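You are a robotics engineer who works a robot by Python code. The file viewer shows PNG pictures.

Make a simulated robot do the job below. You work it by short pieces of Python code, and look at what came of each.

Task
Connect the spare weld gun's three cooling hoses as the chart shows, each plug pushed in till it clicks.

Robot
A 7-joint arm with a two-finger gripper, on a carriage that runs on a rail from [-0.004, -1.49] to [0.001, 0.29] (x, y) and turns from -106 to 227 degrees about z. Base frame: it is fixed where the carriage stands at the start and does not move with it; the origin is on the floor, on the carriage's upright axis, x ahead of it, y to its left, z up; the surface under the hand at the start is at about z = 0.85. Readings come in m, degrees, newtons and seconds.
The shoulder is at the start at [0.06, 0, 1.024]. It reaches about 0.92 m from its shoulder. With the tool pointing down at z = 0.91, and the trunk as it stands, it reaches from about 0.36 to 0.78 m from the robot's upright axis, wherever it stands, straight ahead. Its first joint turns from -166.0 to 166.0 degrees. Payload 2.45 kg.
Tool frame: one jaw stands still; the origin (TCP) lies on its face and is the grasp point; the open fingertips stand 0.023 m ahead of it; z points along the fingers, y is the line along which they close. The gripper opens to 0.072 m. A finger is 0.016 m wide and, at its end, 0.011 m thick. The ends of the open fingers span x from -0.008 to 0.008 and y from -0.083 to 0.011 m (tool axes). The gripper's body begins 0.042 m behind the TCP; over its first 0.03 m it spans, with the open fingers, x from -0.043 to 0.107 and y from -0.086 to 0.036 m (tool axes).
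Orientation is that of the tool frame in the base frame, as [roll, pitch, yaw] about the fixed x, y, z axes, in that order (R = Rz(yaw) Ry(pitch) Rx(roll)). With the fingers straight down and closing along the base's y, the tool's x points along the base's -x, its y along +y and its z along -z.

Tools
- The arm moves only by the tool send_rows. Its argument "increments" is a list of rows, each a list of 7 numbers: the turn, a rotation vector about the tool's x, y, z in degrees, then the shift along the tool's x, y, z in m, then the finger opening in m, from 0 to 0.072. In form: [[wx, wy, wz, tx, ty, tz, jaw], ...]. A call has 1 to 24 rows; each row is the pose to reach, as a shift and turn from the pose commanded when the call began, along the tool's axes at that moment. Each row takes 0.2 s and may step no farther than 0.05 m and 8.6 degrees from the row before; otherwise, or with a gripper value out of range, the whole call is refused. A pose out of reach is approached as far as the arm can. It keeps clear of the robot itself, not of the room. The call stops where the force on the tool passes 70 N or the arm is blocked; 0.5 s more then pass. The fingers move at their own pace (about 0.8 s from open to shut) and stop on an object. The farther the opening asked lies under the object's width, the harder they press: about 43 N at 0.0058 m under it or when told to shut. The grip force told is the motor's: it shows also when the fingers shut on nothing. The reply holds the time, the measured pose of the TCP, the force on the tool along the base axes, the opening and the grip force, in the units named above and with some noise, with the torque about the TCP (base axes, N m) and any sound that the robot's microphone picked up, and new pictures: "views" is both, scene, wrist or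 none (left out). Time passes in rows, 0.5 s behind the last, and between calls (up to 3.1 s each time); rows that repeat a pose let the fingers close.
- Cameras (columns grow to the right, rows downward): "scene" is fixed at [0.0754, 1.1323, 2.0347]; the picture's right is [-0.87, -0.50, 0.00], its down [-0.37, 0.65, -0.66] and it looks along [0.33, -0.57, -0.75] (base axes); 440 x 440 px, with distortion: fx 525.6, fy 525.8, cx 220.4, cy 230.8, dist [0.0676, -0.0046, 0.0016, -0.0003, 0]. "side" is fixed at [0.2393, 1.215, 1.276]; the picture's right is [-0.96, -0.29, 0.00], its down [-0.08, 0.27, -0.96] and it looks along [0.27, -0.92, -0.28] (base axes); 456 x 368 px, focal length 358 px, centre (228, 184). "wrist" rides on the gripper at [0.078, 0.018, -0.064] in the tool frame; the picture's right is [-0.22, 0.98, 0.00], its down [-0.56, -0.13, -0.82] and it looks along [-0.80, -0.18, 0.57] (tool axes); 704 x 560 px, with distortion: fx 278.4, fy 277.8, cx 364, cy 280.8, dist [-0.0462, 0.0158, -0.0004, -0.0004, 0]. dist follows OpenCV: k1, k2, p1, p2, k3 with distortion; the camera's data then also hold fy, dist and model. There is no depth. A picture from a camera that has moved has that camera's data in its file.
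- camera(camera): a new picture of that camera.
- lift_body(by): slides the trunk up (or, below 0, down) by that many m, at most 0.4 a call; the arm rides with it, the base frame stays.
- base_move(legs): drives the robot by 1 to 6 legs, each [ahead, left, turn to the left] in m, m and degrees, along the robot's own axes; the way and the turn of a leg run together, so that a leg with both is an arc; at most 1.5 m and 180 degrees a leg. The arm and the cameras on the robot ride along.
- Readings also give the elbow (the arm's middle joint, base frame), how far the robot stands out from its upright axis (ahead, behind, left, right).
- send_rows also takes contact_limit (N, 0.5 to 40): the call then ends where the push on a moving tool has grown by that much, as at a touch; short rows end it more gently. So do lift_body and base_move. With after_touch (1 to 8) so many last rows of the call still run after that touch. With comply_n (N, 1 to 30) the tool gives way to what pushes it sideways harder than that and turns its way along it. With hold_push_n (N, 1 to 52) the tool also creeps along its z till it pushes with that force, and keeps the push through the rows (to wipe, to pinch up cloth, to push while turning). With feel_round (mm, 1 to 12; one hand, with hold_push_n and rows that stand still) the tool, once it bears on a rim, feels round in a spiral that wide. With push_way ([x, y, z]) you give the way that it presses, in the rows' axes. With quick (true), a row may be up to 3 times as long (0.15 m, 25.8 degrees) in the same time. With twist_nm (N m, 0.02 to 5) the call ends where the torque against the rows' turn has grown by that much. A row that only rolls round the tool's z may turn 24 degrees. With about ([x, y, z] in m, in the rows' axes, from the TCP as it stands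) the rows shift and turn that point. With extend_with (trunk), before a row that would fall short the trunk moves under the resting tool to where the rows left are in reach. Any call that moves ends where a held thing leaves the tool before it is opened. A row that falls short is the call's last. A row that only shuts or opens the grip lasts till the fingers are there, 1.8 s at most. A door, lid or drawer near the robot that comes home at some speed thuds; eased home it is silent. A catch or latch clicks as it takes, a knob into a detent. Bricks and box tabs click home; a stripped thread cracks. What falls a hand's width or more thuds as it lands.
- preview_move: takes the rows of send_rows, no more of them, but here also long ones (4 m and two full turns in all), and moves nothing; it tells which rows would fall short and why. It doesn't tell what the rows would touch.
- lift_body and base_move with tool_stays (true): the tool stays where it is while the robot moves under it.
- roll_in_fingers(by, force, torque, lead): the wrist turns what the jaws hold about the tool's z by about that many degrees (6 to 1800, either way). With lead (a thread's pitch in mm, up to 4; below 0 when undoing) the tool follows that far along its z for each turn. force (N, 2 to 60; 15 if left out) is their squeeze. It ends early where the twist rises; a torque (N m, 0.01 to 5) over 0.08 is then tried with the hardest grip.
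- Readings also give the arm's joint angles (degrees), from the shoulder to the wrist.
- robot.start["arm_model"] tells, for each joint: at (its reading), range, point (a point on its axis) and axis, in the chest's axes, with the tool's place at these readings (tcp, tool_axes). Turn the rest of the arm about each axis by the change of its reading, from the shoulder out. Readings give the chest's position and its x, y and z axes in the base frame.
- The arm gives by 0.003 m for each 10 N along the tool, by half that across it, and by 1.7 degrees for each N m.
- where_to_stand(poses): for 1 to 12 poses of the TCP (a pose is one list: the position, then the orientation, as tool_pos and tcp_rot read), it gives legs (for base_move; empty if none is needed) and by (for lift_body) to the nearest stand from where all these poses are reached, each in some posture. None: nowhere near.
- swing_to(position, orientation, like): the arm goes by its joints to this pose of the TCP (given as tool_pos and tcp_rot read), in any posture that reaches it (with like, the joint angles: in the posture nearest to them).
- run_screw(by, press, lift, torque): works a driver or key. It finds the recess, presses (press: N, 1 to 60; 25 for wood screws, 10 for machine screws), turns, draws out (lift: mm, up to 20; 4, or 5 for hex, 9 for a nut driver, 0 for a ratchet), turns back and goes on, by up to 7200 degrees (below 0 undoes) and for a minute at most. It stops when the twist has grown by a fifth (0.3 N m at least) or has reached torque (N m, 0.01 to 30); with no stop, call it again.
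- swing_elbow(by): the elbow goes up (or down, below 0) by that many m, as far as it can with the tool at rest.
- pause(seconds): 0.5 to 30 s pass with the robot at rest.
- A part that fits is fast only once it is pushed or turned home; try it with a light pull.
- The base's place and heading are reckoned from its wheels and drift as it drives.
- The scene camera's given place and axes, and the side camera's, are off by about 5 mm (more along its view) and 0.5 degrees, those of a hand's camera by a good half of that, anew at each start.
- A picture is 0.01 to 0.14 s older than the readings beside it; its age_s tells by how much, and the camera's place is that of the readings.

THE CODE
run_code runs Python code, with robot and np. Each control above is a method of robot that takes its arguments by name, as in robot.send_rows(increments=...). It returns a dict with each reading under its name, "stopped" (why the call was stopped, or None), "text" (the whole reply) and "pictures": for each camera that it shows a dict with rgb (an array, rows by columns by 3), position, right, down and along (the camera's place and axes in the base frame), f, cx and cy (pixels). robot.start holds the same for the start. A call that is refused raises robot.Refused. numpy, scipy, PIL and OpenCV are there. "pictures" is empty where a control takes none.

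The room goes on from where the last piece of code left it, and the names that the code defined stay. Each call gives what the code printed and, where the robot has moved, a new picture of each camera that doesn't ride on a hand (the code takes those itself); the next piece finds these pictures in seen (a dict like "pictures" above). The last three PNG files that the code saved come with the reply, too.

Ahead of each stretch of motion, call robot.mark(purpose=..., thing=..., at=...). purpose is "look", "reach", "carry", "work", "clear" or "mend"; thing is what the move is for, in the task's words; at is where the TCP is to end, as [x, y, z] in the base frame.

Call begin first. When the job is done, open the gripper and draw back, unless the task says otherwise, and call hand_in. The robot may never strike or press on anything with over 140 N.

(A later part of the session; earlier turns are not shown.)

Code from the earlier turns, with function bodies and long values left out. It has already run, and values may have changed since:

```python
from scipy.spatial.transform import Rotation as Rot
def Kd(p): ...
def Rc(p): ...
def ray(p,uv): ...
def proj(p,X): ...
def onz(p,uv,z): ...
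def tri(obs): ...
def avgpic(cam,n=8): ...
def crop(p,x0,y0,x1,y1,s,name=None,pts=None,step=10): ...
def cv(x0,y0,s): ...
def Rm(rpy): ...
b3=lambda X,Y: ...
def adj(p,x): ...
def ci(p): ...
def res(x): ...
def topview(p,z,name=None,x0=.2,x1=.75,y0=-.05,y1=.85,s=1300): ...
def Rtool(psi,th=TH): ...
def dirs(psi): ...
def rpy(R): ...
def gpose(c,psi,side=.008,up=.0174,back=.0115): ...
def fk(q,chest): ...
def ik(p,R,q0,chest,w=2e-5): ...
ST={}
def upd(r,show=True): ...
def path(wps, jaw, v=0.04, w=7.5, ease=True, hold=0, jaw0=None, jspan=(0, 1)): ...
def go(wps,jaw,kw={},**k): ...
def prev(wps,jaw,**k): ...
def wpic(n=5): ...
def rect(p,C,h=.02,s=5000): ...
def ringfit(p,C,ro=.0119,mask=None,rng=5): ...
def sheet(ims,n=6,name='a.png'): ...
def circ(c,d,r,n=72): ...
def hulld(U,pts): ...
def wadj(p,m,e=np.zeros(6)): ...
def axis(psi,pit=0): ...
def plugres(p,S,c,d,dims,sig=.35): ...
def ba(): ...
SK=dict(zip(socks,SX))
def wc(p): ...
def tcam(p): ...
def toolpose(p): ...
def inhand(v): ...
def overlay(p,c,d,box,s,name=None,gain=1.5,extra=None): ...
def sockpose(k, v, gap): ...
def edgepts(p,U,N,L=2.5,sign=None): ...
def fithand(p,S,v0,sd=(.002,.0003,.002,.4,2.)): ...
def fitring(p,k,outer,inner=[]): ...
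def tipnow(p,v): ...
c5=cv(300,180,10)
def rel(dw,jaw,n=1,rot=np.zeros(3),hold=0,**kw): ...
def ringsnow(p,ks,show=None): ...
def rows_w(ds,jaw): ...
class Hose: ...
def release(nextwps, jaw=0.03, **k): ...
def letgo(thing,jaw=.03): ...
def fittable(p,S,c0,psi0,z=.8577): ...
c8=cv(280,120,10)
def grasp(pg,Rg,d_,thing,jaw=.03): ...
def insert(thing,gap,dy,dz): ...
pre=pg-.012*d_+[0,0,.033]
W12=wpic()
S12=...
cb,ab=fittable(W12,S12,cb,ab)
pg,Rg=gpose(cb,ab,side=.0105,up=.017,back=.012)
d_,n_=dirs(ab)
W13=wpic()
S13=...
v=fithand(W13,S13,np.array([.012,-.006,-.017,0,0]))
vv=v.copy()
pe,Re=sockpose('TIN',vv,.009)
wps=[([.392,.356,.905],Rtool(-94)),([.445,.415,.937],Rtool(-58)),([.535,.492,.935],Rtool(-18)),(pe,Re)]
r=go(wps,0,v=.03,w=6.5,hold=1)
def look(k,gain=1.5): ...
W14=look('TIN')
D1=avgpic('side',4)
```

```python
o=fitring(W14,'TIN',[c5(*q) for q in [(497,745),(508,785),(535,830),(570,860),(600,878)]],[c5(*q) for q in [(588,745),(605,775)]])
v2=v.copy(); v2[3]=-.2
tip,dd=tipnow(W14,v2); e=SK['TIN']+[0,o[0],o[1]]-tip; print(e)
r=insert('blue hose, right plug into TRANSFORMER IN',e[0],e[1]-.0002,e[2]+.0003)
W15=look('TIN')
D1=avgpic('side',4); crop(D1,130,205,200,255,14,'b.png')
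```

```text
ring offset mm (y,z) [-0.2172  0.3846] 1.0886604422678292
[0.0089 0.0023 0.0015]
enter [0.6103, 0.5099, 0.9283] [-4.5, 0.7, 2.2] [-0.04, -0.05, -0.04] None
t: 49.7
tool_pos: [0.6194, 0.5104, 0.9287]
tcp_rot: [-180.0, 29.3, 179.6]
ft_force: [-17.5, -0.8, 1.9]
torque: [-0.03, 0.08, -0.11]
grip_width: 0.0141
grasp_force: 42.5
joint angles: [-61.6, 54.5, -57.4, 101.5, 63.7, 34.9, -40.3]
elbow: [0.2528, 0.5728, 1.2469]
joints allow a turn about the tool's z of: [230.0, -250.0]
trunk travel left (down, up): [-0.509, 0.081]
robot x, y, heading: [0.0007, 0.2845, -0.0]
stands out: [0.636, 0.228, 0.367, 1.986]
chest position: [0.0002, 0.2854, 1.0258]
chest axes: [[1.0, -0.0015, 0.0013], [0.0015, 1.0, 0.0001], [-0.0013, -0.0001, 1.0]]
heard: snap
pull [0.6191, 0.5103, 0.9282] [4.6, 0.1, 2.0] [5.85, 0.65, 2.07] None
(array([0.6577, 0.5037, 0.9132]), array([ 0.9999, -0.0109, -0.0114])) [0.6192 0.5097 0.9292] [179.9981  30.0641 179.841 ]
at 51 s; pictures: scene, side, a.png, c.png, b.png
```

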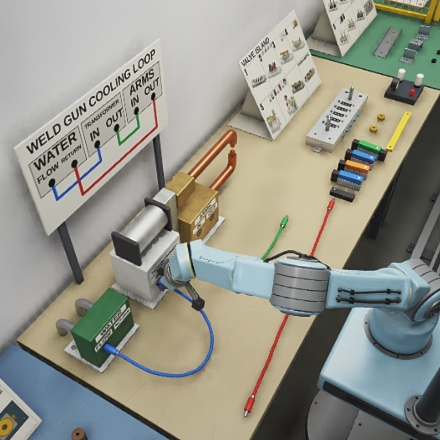

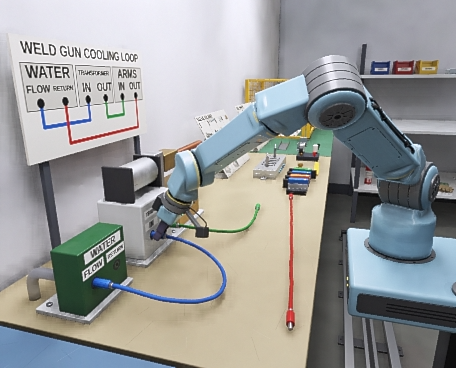

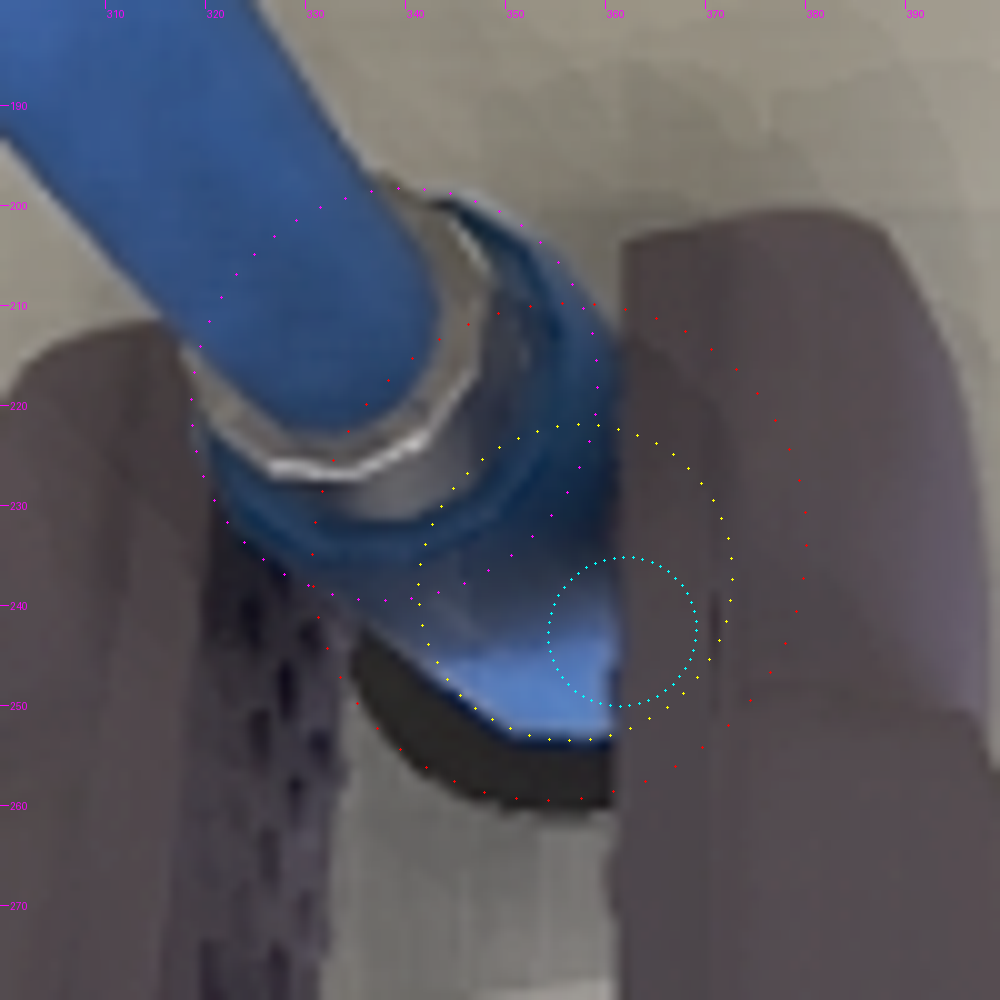

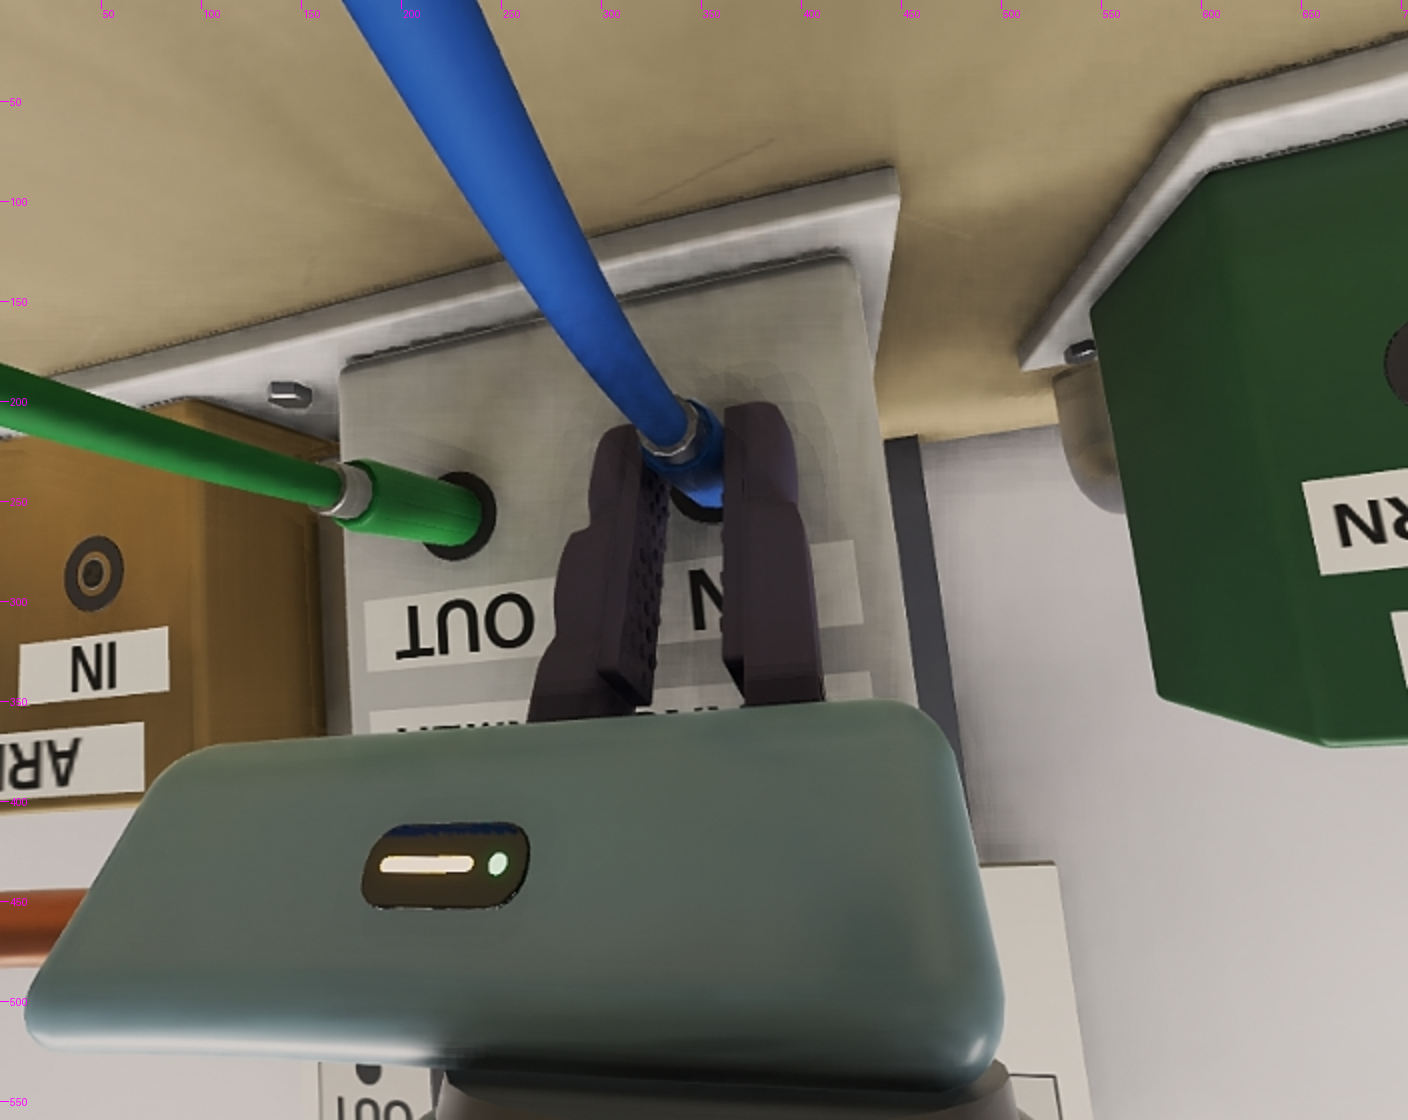

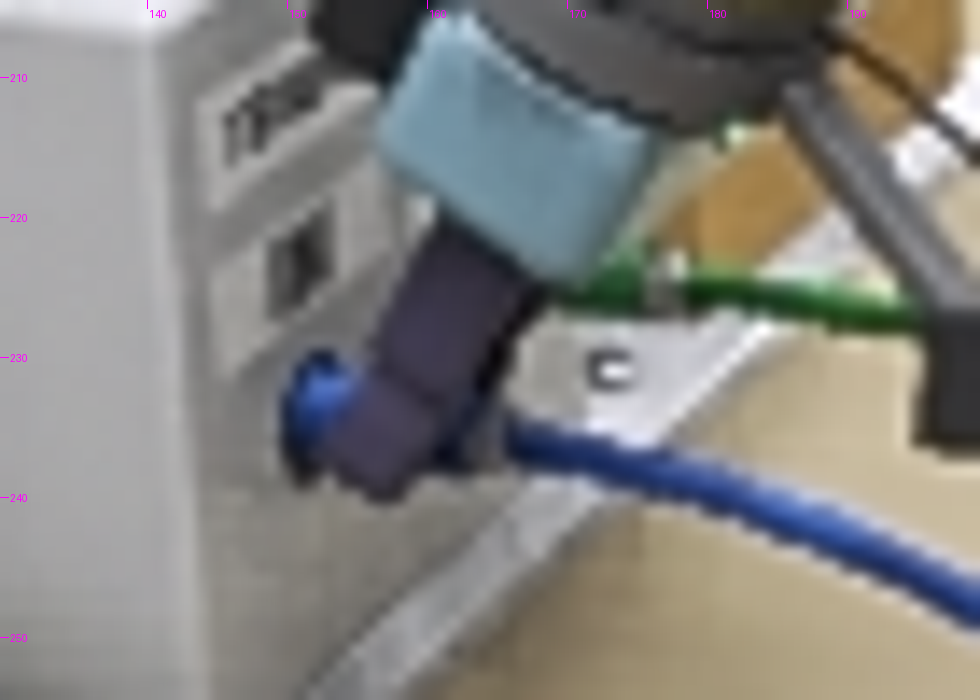

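```python
cb=np.array([.474,.097,.8577]); ab=-84
pg,Rg=gpose(cb,ab,side=.0105,up=.017,back=.012); d_,n_=dirs(ab); pre=pg-.012*d_+[0,0,.033]
wps=[([.555,.42,.98],Rtool(-20)),([.495,.22,.95],Rtool(-68)),(pre,Rg)]
prev([(ST['p']+[-.01,.004,.028],ST['R'])]+wps+[(pg,Rg)],.028,v=.04)
r=letgo('blue hose, right plug',.028); print(r['tool_pos'],r['ft_force'],r['grip_width'],r['stopped'])
robot.mark(purpose='reach',thing='green hose, right plug',at=list(pg))
r=go(wps,.028,v=.037)
W16=wpic(); crop(W16,0,0,704,560,2,'a.png',step=50)
overlay(wc(W16),cb,axis(ab),(280,120,380,220),10,'b.png',gain=1.1)
```

```text
15 every row is in reach
[0.6066, 0.5136, 0.9548] [0.3, -0.7, -0.5] 0.028 None
14 rows
t: 55.6
tool_pos: [0.4813, 0.1224, 0.9081]
tcp_rot: [-179.8, 29.8, 96.0]
ft_force: [-0.6, -0.2, 0.7]
torque: [0.0, 0.0, 0.0]
grip_width: 0.028
grasp_force: 0.0
joint angles: [-40.7, 67.1, -78.2, 123.4, 59.1, 45.0, -2.0]
elbow: [0.3737, 0.502, 1.1761]
joints allow a turn about the tool's z of: [210.0, -290.0]
trunk travel left (down, up): [-0.509, 0.081]
robot x, y, heading: [0.0007, 0.2845, -0.0]
stands out: [0.526, 0.228, 0.297, 1.986]
chest position: [0.0019, 0.2852, 1.0259]
chest axes: [[1.0, -0.0015, 0.0001], [0.0015, 1.0, -0.0001], [-0.0001, 0.0001, 1.0]]
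at 56 s; pictures: scene, side, a.png, b.png
```

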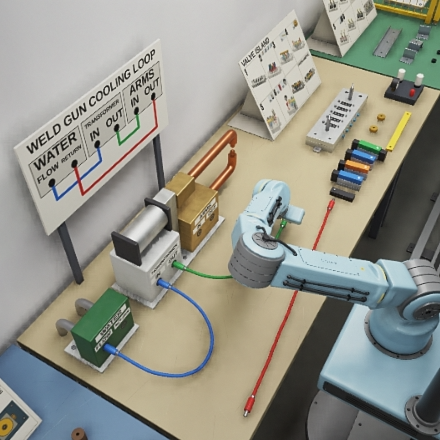

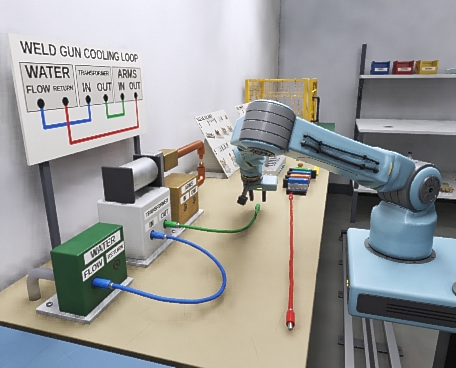

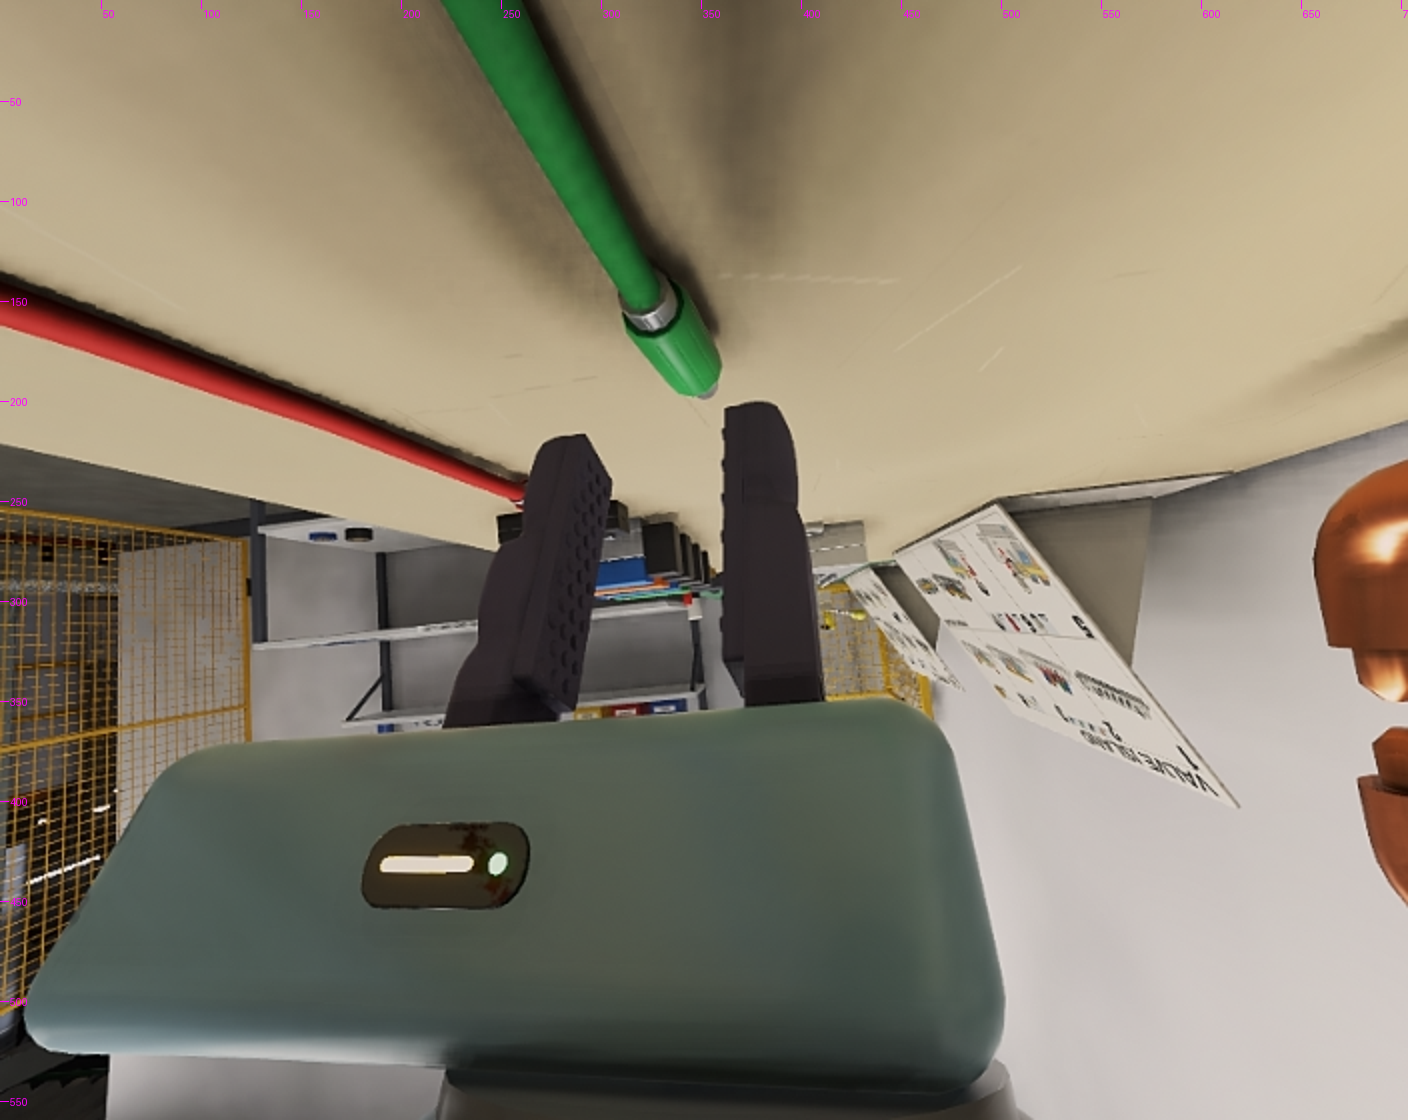

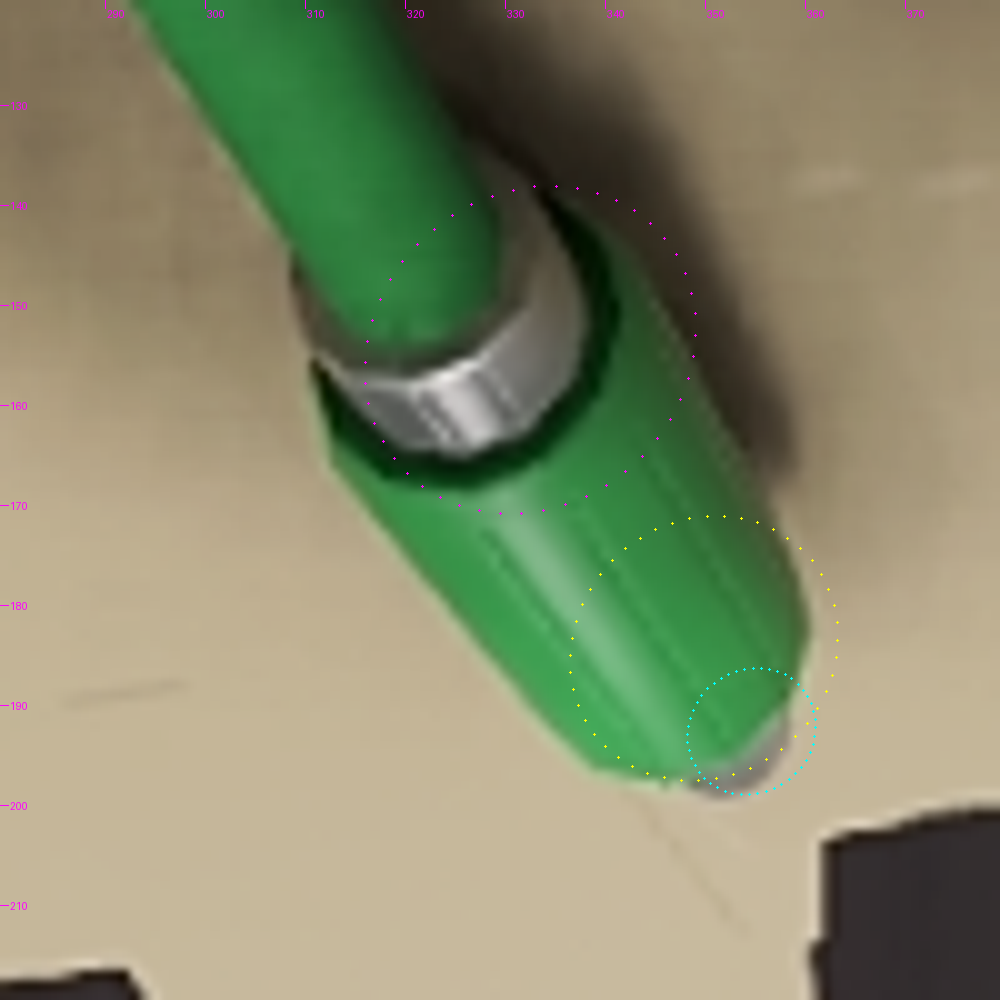

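```python
S16=dict(body=[c8(*q) for q in [(312,390),(332,465),(400,547),(470,630),(540,712),(595,768),(665,785),(735,760),(790,700),(810,630),(785,550),(740,455),(690,355),(635,255)]],tip=[c8(*q) for q in [(720,799),(765,780),(790,735)]])
cb,ab=fittable(W16,S16,cb,ab); cb[2]=.8577
pg,Rg=gpose(cb,ab,side=.0105,up=.017,back=.012); d_,n_=dirs(ab); print(pg)
r=grasp(pg,Rg,d_,'green hose, right plug',.028)
W17=wpic(); overlay(tcam(W17),*inhand(v),(300,180,400,280),10,'a.png')
```

```text
plug [0.4725 0.1009 0.8593] -83.33390762868133 14.66801788418715
[0.4815 0.114  0.8747]
[0.482, 0.1151, 0.8764] [-0.8, 0.5, 0.6] None
t: 58.2
tool_pos: [0.4818, 0.1152, 0.8764]
tcp_rot: [-179.9, 30.0, 96.5]
ft_force: [-0.1, 0.0, -0.1]
mean force: [-0.06, 0.02, -0.26]
torque: [-0.02, 0.04, 0.01]
grip_width: 0.014
grasp_force: 42.6
joint angles: [-38.0, 68.9, -73.7, 123.7, 66.9, 41.0, -5.8]
elbow: [0.3874, 0.4935, 1.1631]
joints allow a turn about the tool's z of: [200.0, -300.0]
trunk travel left (down, up): [-0.509, 0.081]
robot x, y, heading: [0.0007, 0.2845, -0.0]
stands out: [0.522, 0.228, 0.287, 1.986]
chest position: [0.002, 0.2851, 1.0259]
chest axes: [[1.0, -0.0016, 0.0], [0.0016, 1.0, 0.0], [0.0, 0.0, 1.0]]
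at 58 s; pictures: scene, side, a.png
```

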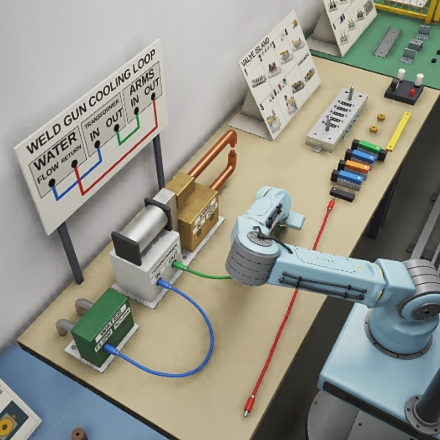

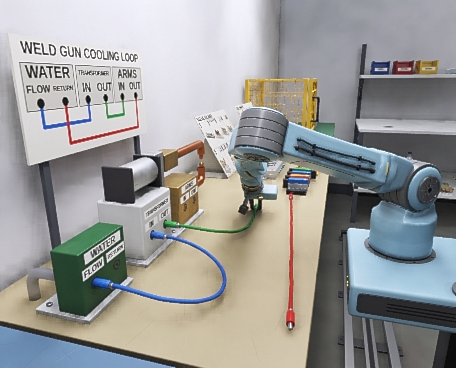

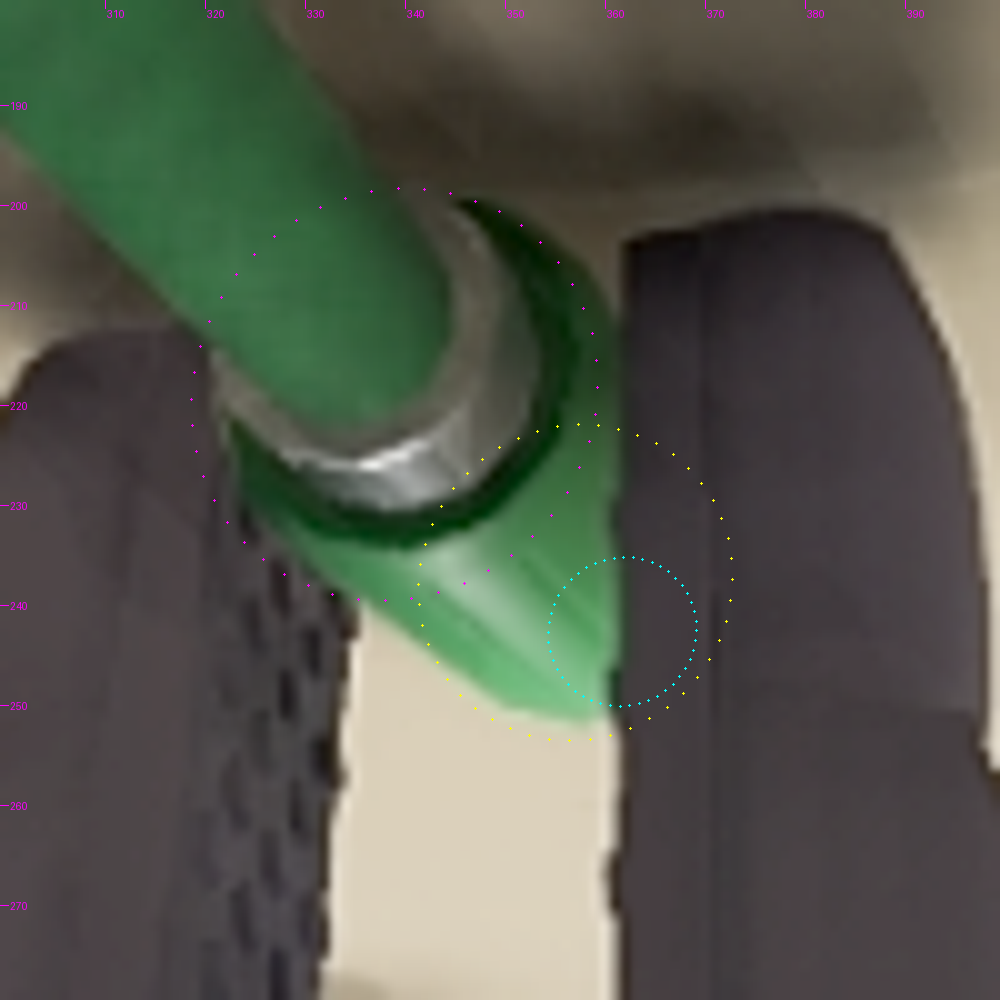

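```python
S17=dict(body=[c5(*q) for q in [(220,420),(235,490),(290,548),(360,600),(430,655),(500,702),(550,717),(595,720),(465,198),(510,212),(560,243),(595,282),(615,315)]])
v=fithand(W17,S17,np.array([.013,-.006,-.017,0,0]))
SK['AIN']=np.array([.6447,.3034,.9122]);SK['AOUT']=np.array([.6447,.2333,.9122])
vv=v.copy(); vv[3]=0; vv[4]=0
pe,Re=sockpose('AIN',vv,.009); print(pe)
wps=[([.486,.122,.905],Rtool(-79)),([.51,.19,.935],Rtool(-48)),([.555,.285,.933],Rtool(-14)),(pe,Re)]
prev(wps,0)
robot.mark(purpose='carry',thing='green hose, right plug to ARMS IN',at=list(pe))
r=go(wps,0,v=.03,w=6.5,hold=1)
W18=look('AIN')
D1=avgpic('side',4); crop(D1,130,170,300,280,7,'b.png')
```

```text
inhand [ 13.6718  -5.5168 -16.9017  -0.5272  -1.397 ] +- [0.6233 0.2067 0.2196 0.4191 0.4237] cost 7.159444078482063
[0.594  0.3089 0.9291]
13 every row is in reach
16 rows
t: 61.6
tool_pos: [0.5931, 0.3082, 0.9275]
tcp_rot: [-179.8, 30.5, -179.6]
ft_force: [0.6, 0.5, 1.0]
torque: [0.01, -0.01, 0.0]
grip_width: 0.014
grasp_force: 42.6
joint angles: [-44.3, 48.0, -58.5, 118.6, 89.3, 40.9, -92.7]
elbow: [0.3111, 0.4823, 1.2815]
joints allow a turn about the tool's z of: [260.0, -80.0]
trunk travel left (down, up): [-0.509, 0.081]
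robot x, y, heading: [0.0007, 0.2844, -0.0]
stands out: [0.611, 0.228, 0.277, 1.986]
chest position: [0.0017, 0.2856, 1.0263]
chest axes: [[1.0, -0.0016, 0.0], [0.0016, 1.0, 0.0], [0.0, 0.0, 1.0]]
(array([0.6336, 0.3012, 0.9112]), array([ 0.9999, -0.0036, -0.0143])) [0.5918 0.3068 0.9283] [-179.7303   30.573  -179.5389]
at 62 s; pictures: scene, side, a.png, c.png, b.png
```

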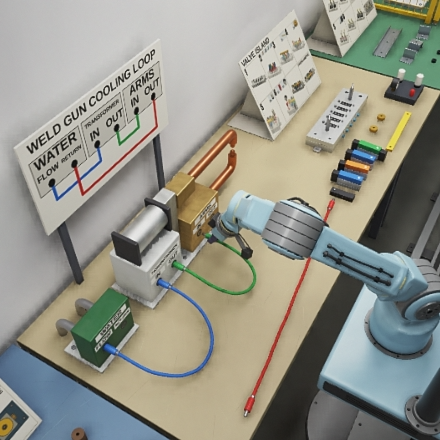

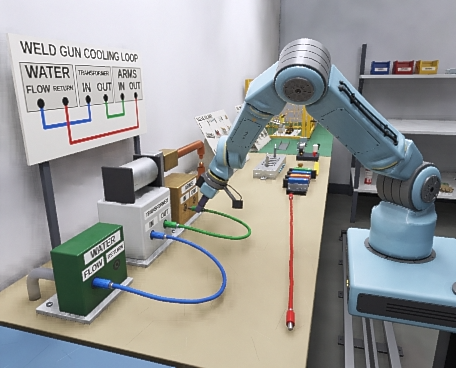

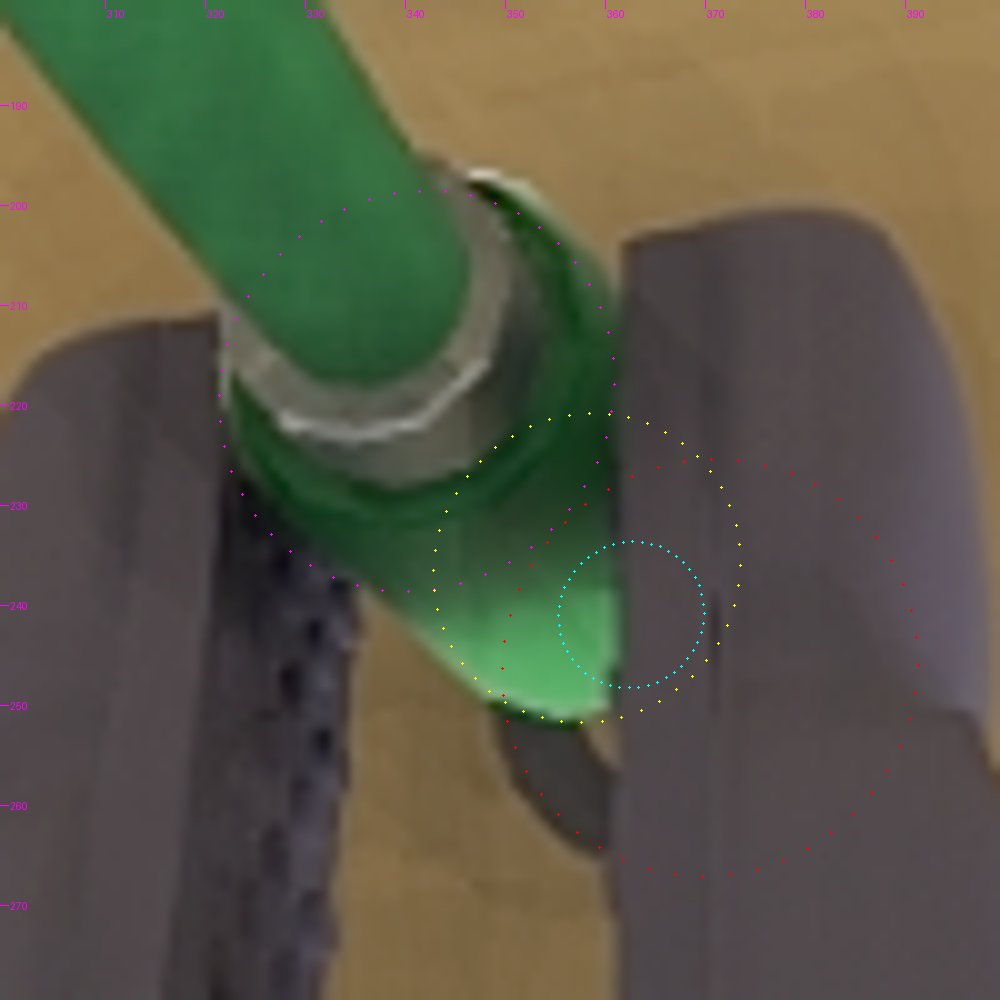

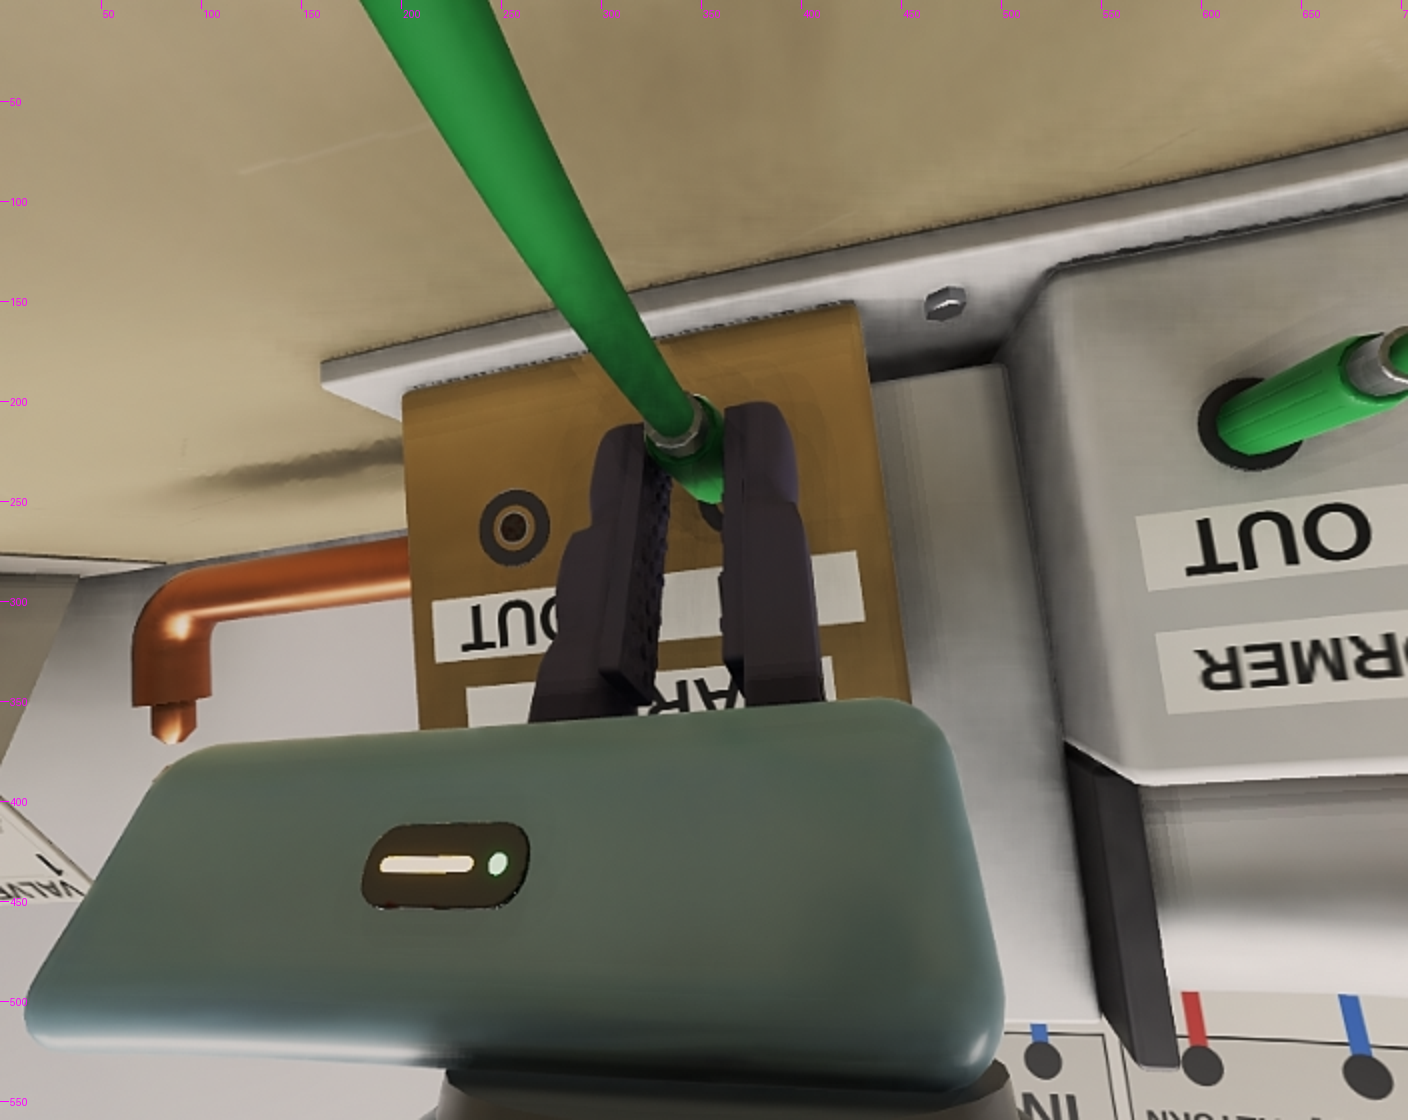

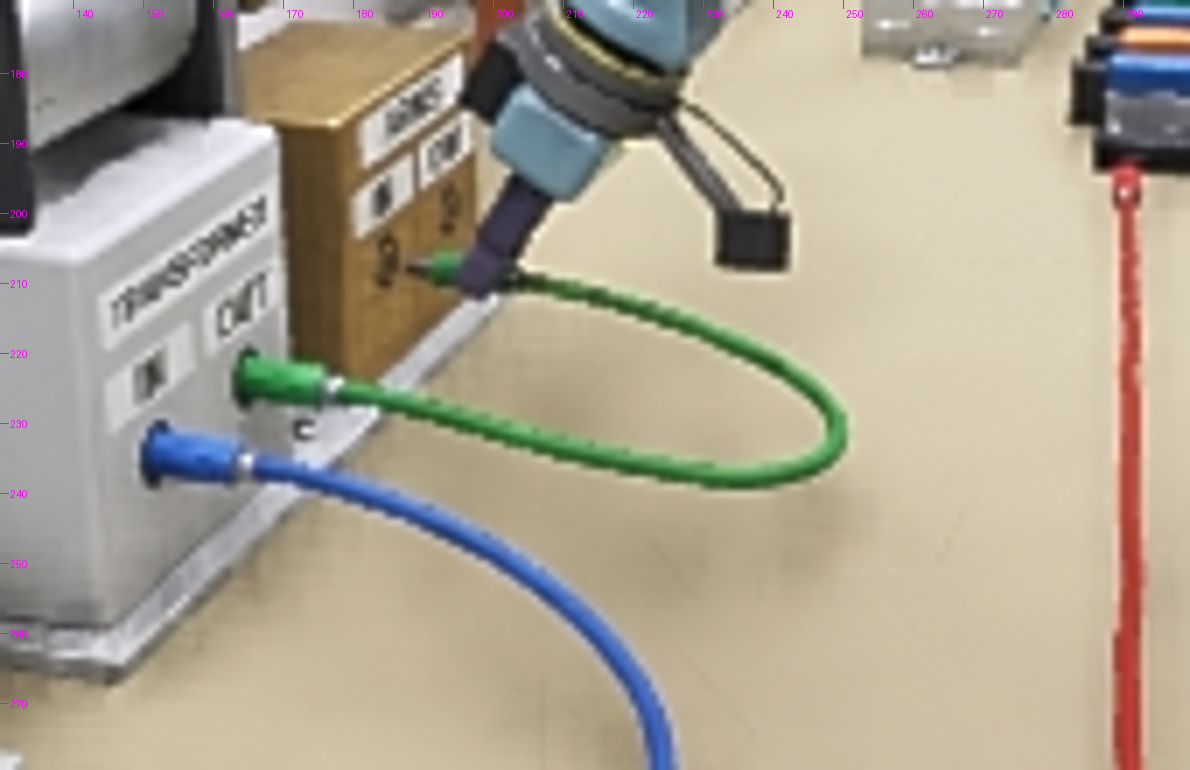

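```python
S18=dict(body=[c5(*q) for q in [(222,395),(232,455),(280,512),(350,575),(420,637),(490,700),(540,718),(590,716),(480,168),(525,182),(565,228),(610,280)]])
vprev=v.copy()
v=fithand(W18,S18,np.array([vprev[0],vprev[1],vprev[2],-.2,0]),sd=(.0007,.0003,.002,.4,3.))
o=fitring(W18,'AIN',[c5(*q) for q in [(497,735),(510,775),(540,815),(575,843),(600,856)]],[c5(*q) for q in [(583,735),(602,762)]])
ringsnow(W18,['AOUT'])
tip,dd=tipnow(W18,v); e=SK['AIN']+[0,o[0],o[1]]-tip; print(e,dd)
overlay(tcam(W18),*inhand(v),(300,180,400,280),10,'a.png')
```

```text
inhand [ 13.4255  -5.5267 -17.4827  -0.8006   0.9207] +- [0.4767 0.1771 0.1873 0.4344 0.4572] cost 7.328621002910854
ring offset mm (y,z) [-0.9484 -0.0548] 0.7641676562843389
AOUT [-0.9891  0.5624 11.9801]
[0.0113 0.0014 0.0004] [ 0.9996 -0.0082  0.0261]
at 62 s; pictures: a.png
```

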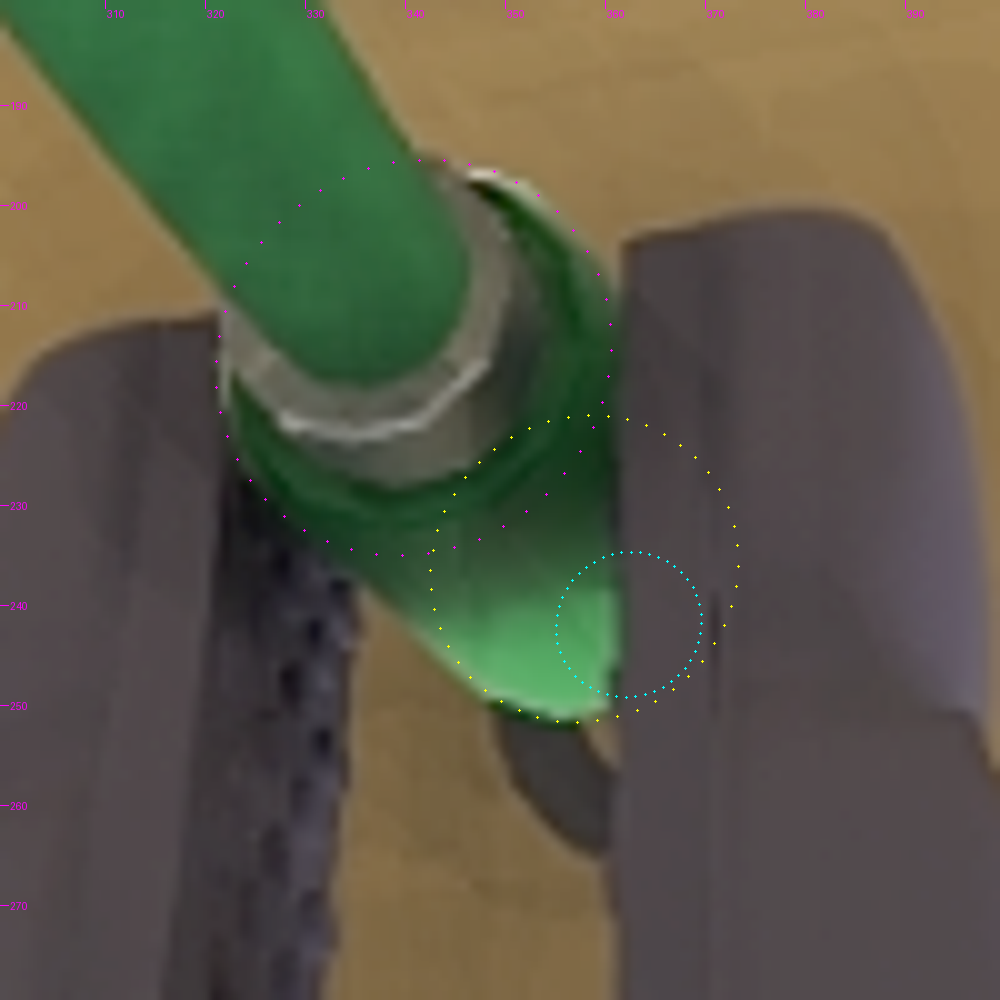

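```python
def insert(thing,gap,dy,dz,down=0.):
    p=ST['p'].copy(); R=ST['R']
    robot.mark(purpose='work',thing=thing,at=[float(z) for z in p+[gap+.012,dy,dz]])
    c,d=inhand(v); t=R@(c+d*.028); w=np.array([0,down,0.]); comp=t-Rot.from_rotvec(w,degrees=True).apply(t)
    xs=[gap*.35,gap-.002,gap+.002,gap+.0055]
    rows=[[float(z) for z in list(R.T@w)+list(R.T@(np.array([x_,dy,dz])+comp))+[0]] for x_ in xs]
    r=upd(robot.send_rows(increments=rows,contact_limit=7),False)
    print('enter',r['tool_pos'],r['ft_force'],r['torque'],r['stopped'])
    if r['stopped']: return r
    return press()
def press(xs=(.003,.006,.0085,.011,.0135)):
    r=upd(robot.send_rows(increments=rows_w([[x_,0,0] for x_ in xs],0),contact_limit=32))
    if 'snap' in r['text'] or 'click' in r['text']:
        f=-r['ft_force'][0]; back=(f+6)/2850
        r=upd(robot.send_rows(increments=rows_w([[-back*.55,0,0]]+[[-back,0,0]]*3,0)),False)
        print('pull',r['tool_pos'],r['ft_force'],r.get('mean force'),r['stopped'])
    return r
r=insert('green hose, right plug into ARMS IN',.011,.0012,.001,down=1.8)
W19=look('AIN')
D1=avgpic('side',4); crop(D1,160,180,230,230,14,'b.png')
```

```text
enter [0.6076, 0.3112, 0.9308] [1.3, 0.8, 0.1] [0.0, -0.11, 0.08] stopped in row 4: the force on the tool changed by as much as was asked; the commanded pose now lies on the row's line, as far along as the tool got
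(array([0.6488, 0.3042, 0.9138]), array([ 0.9999, -0.0041, -0.0106])) [0.6078 0.3098 0.9319] [-179.6632   28.4644 -179.2697]
at 63 s; pictures: scene, side, a.png, c.png, b.png
```

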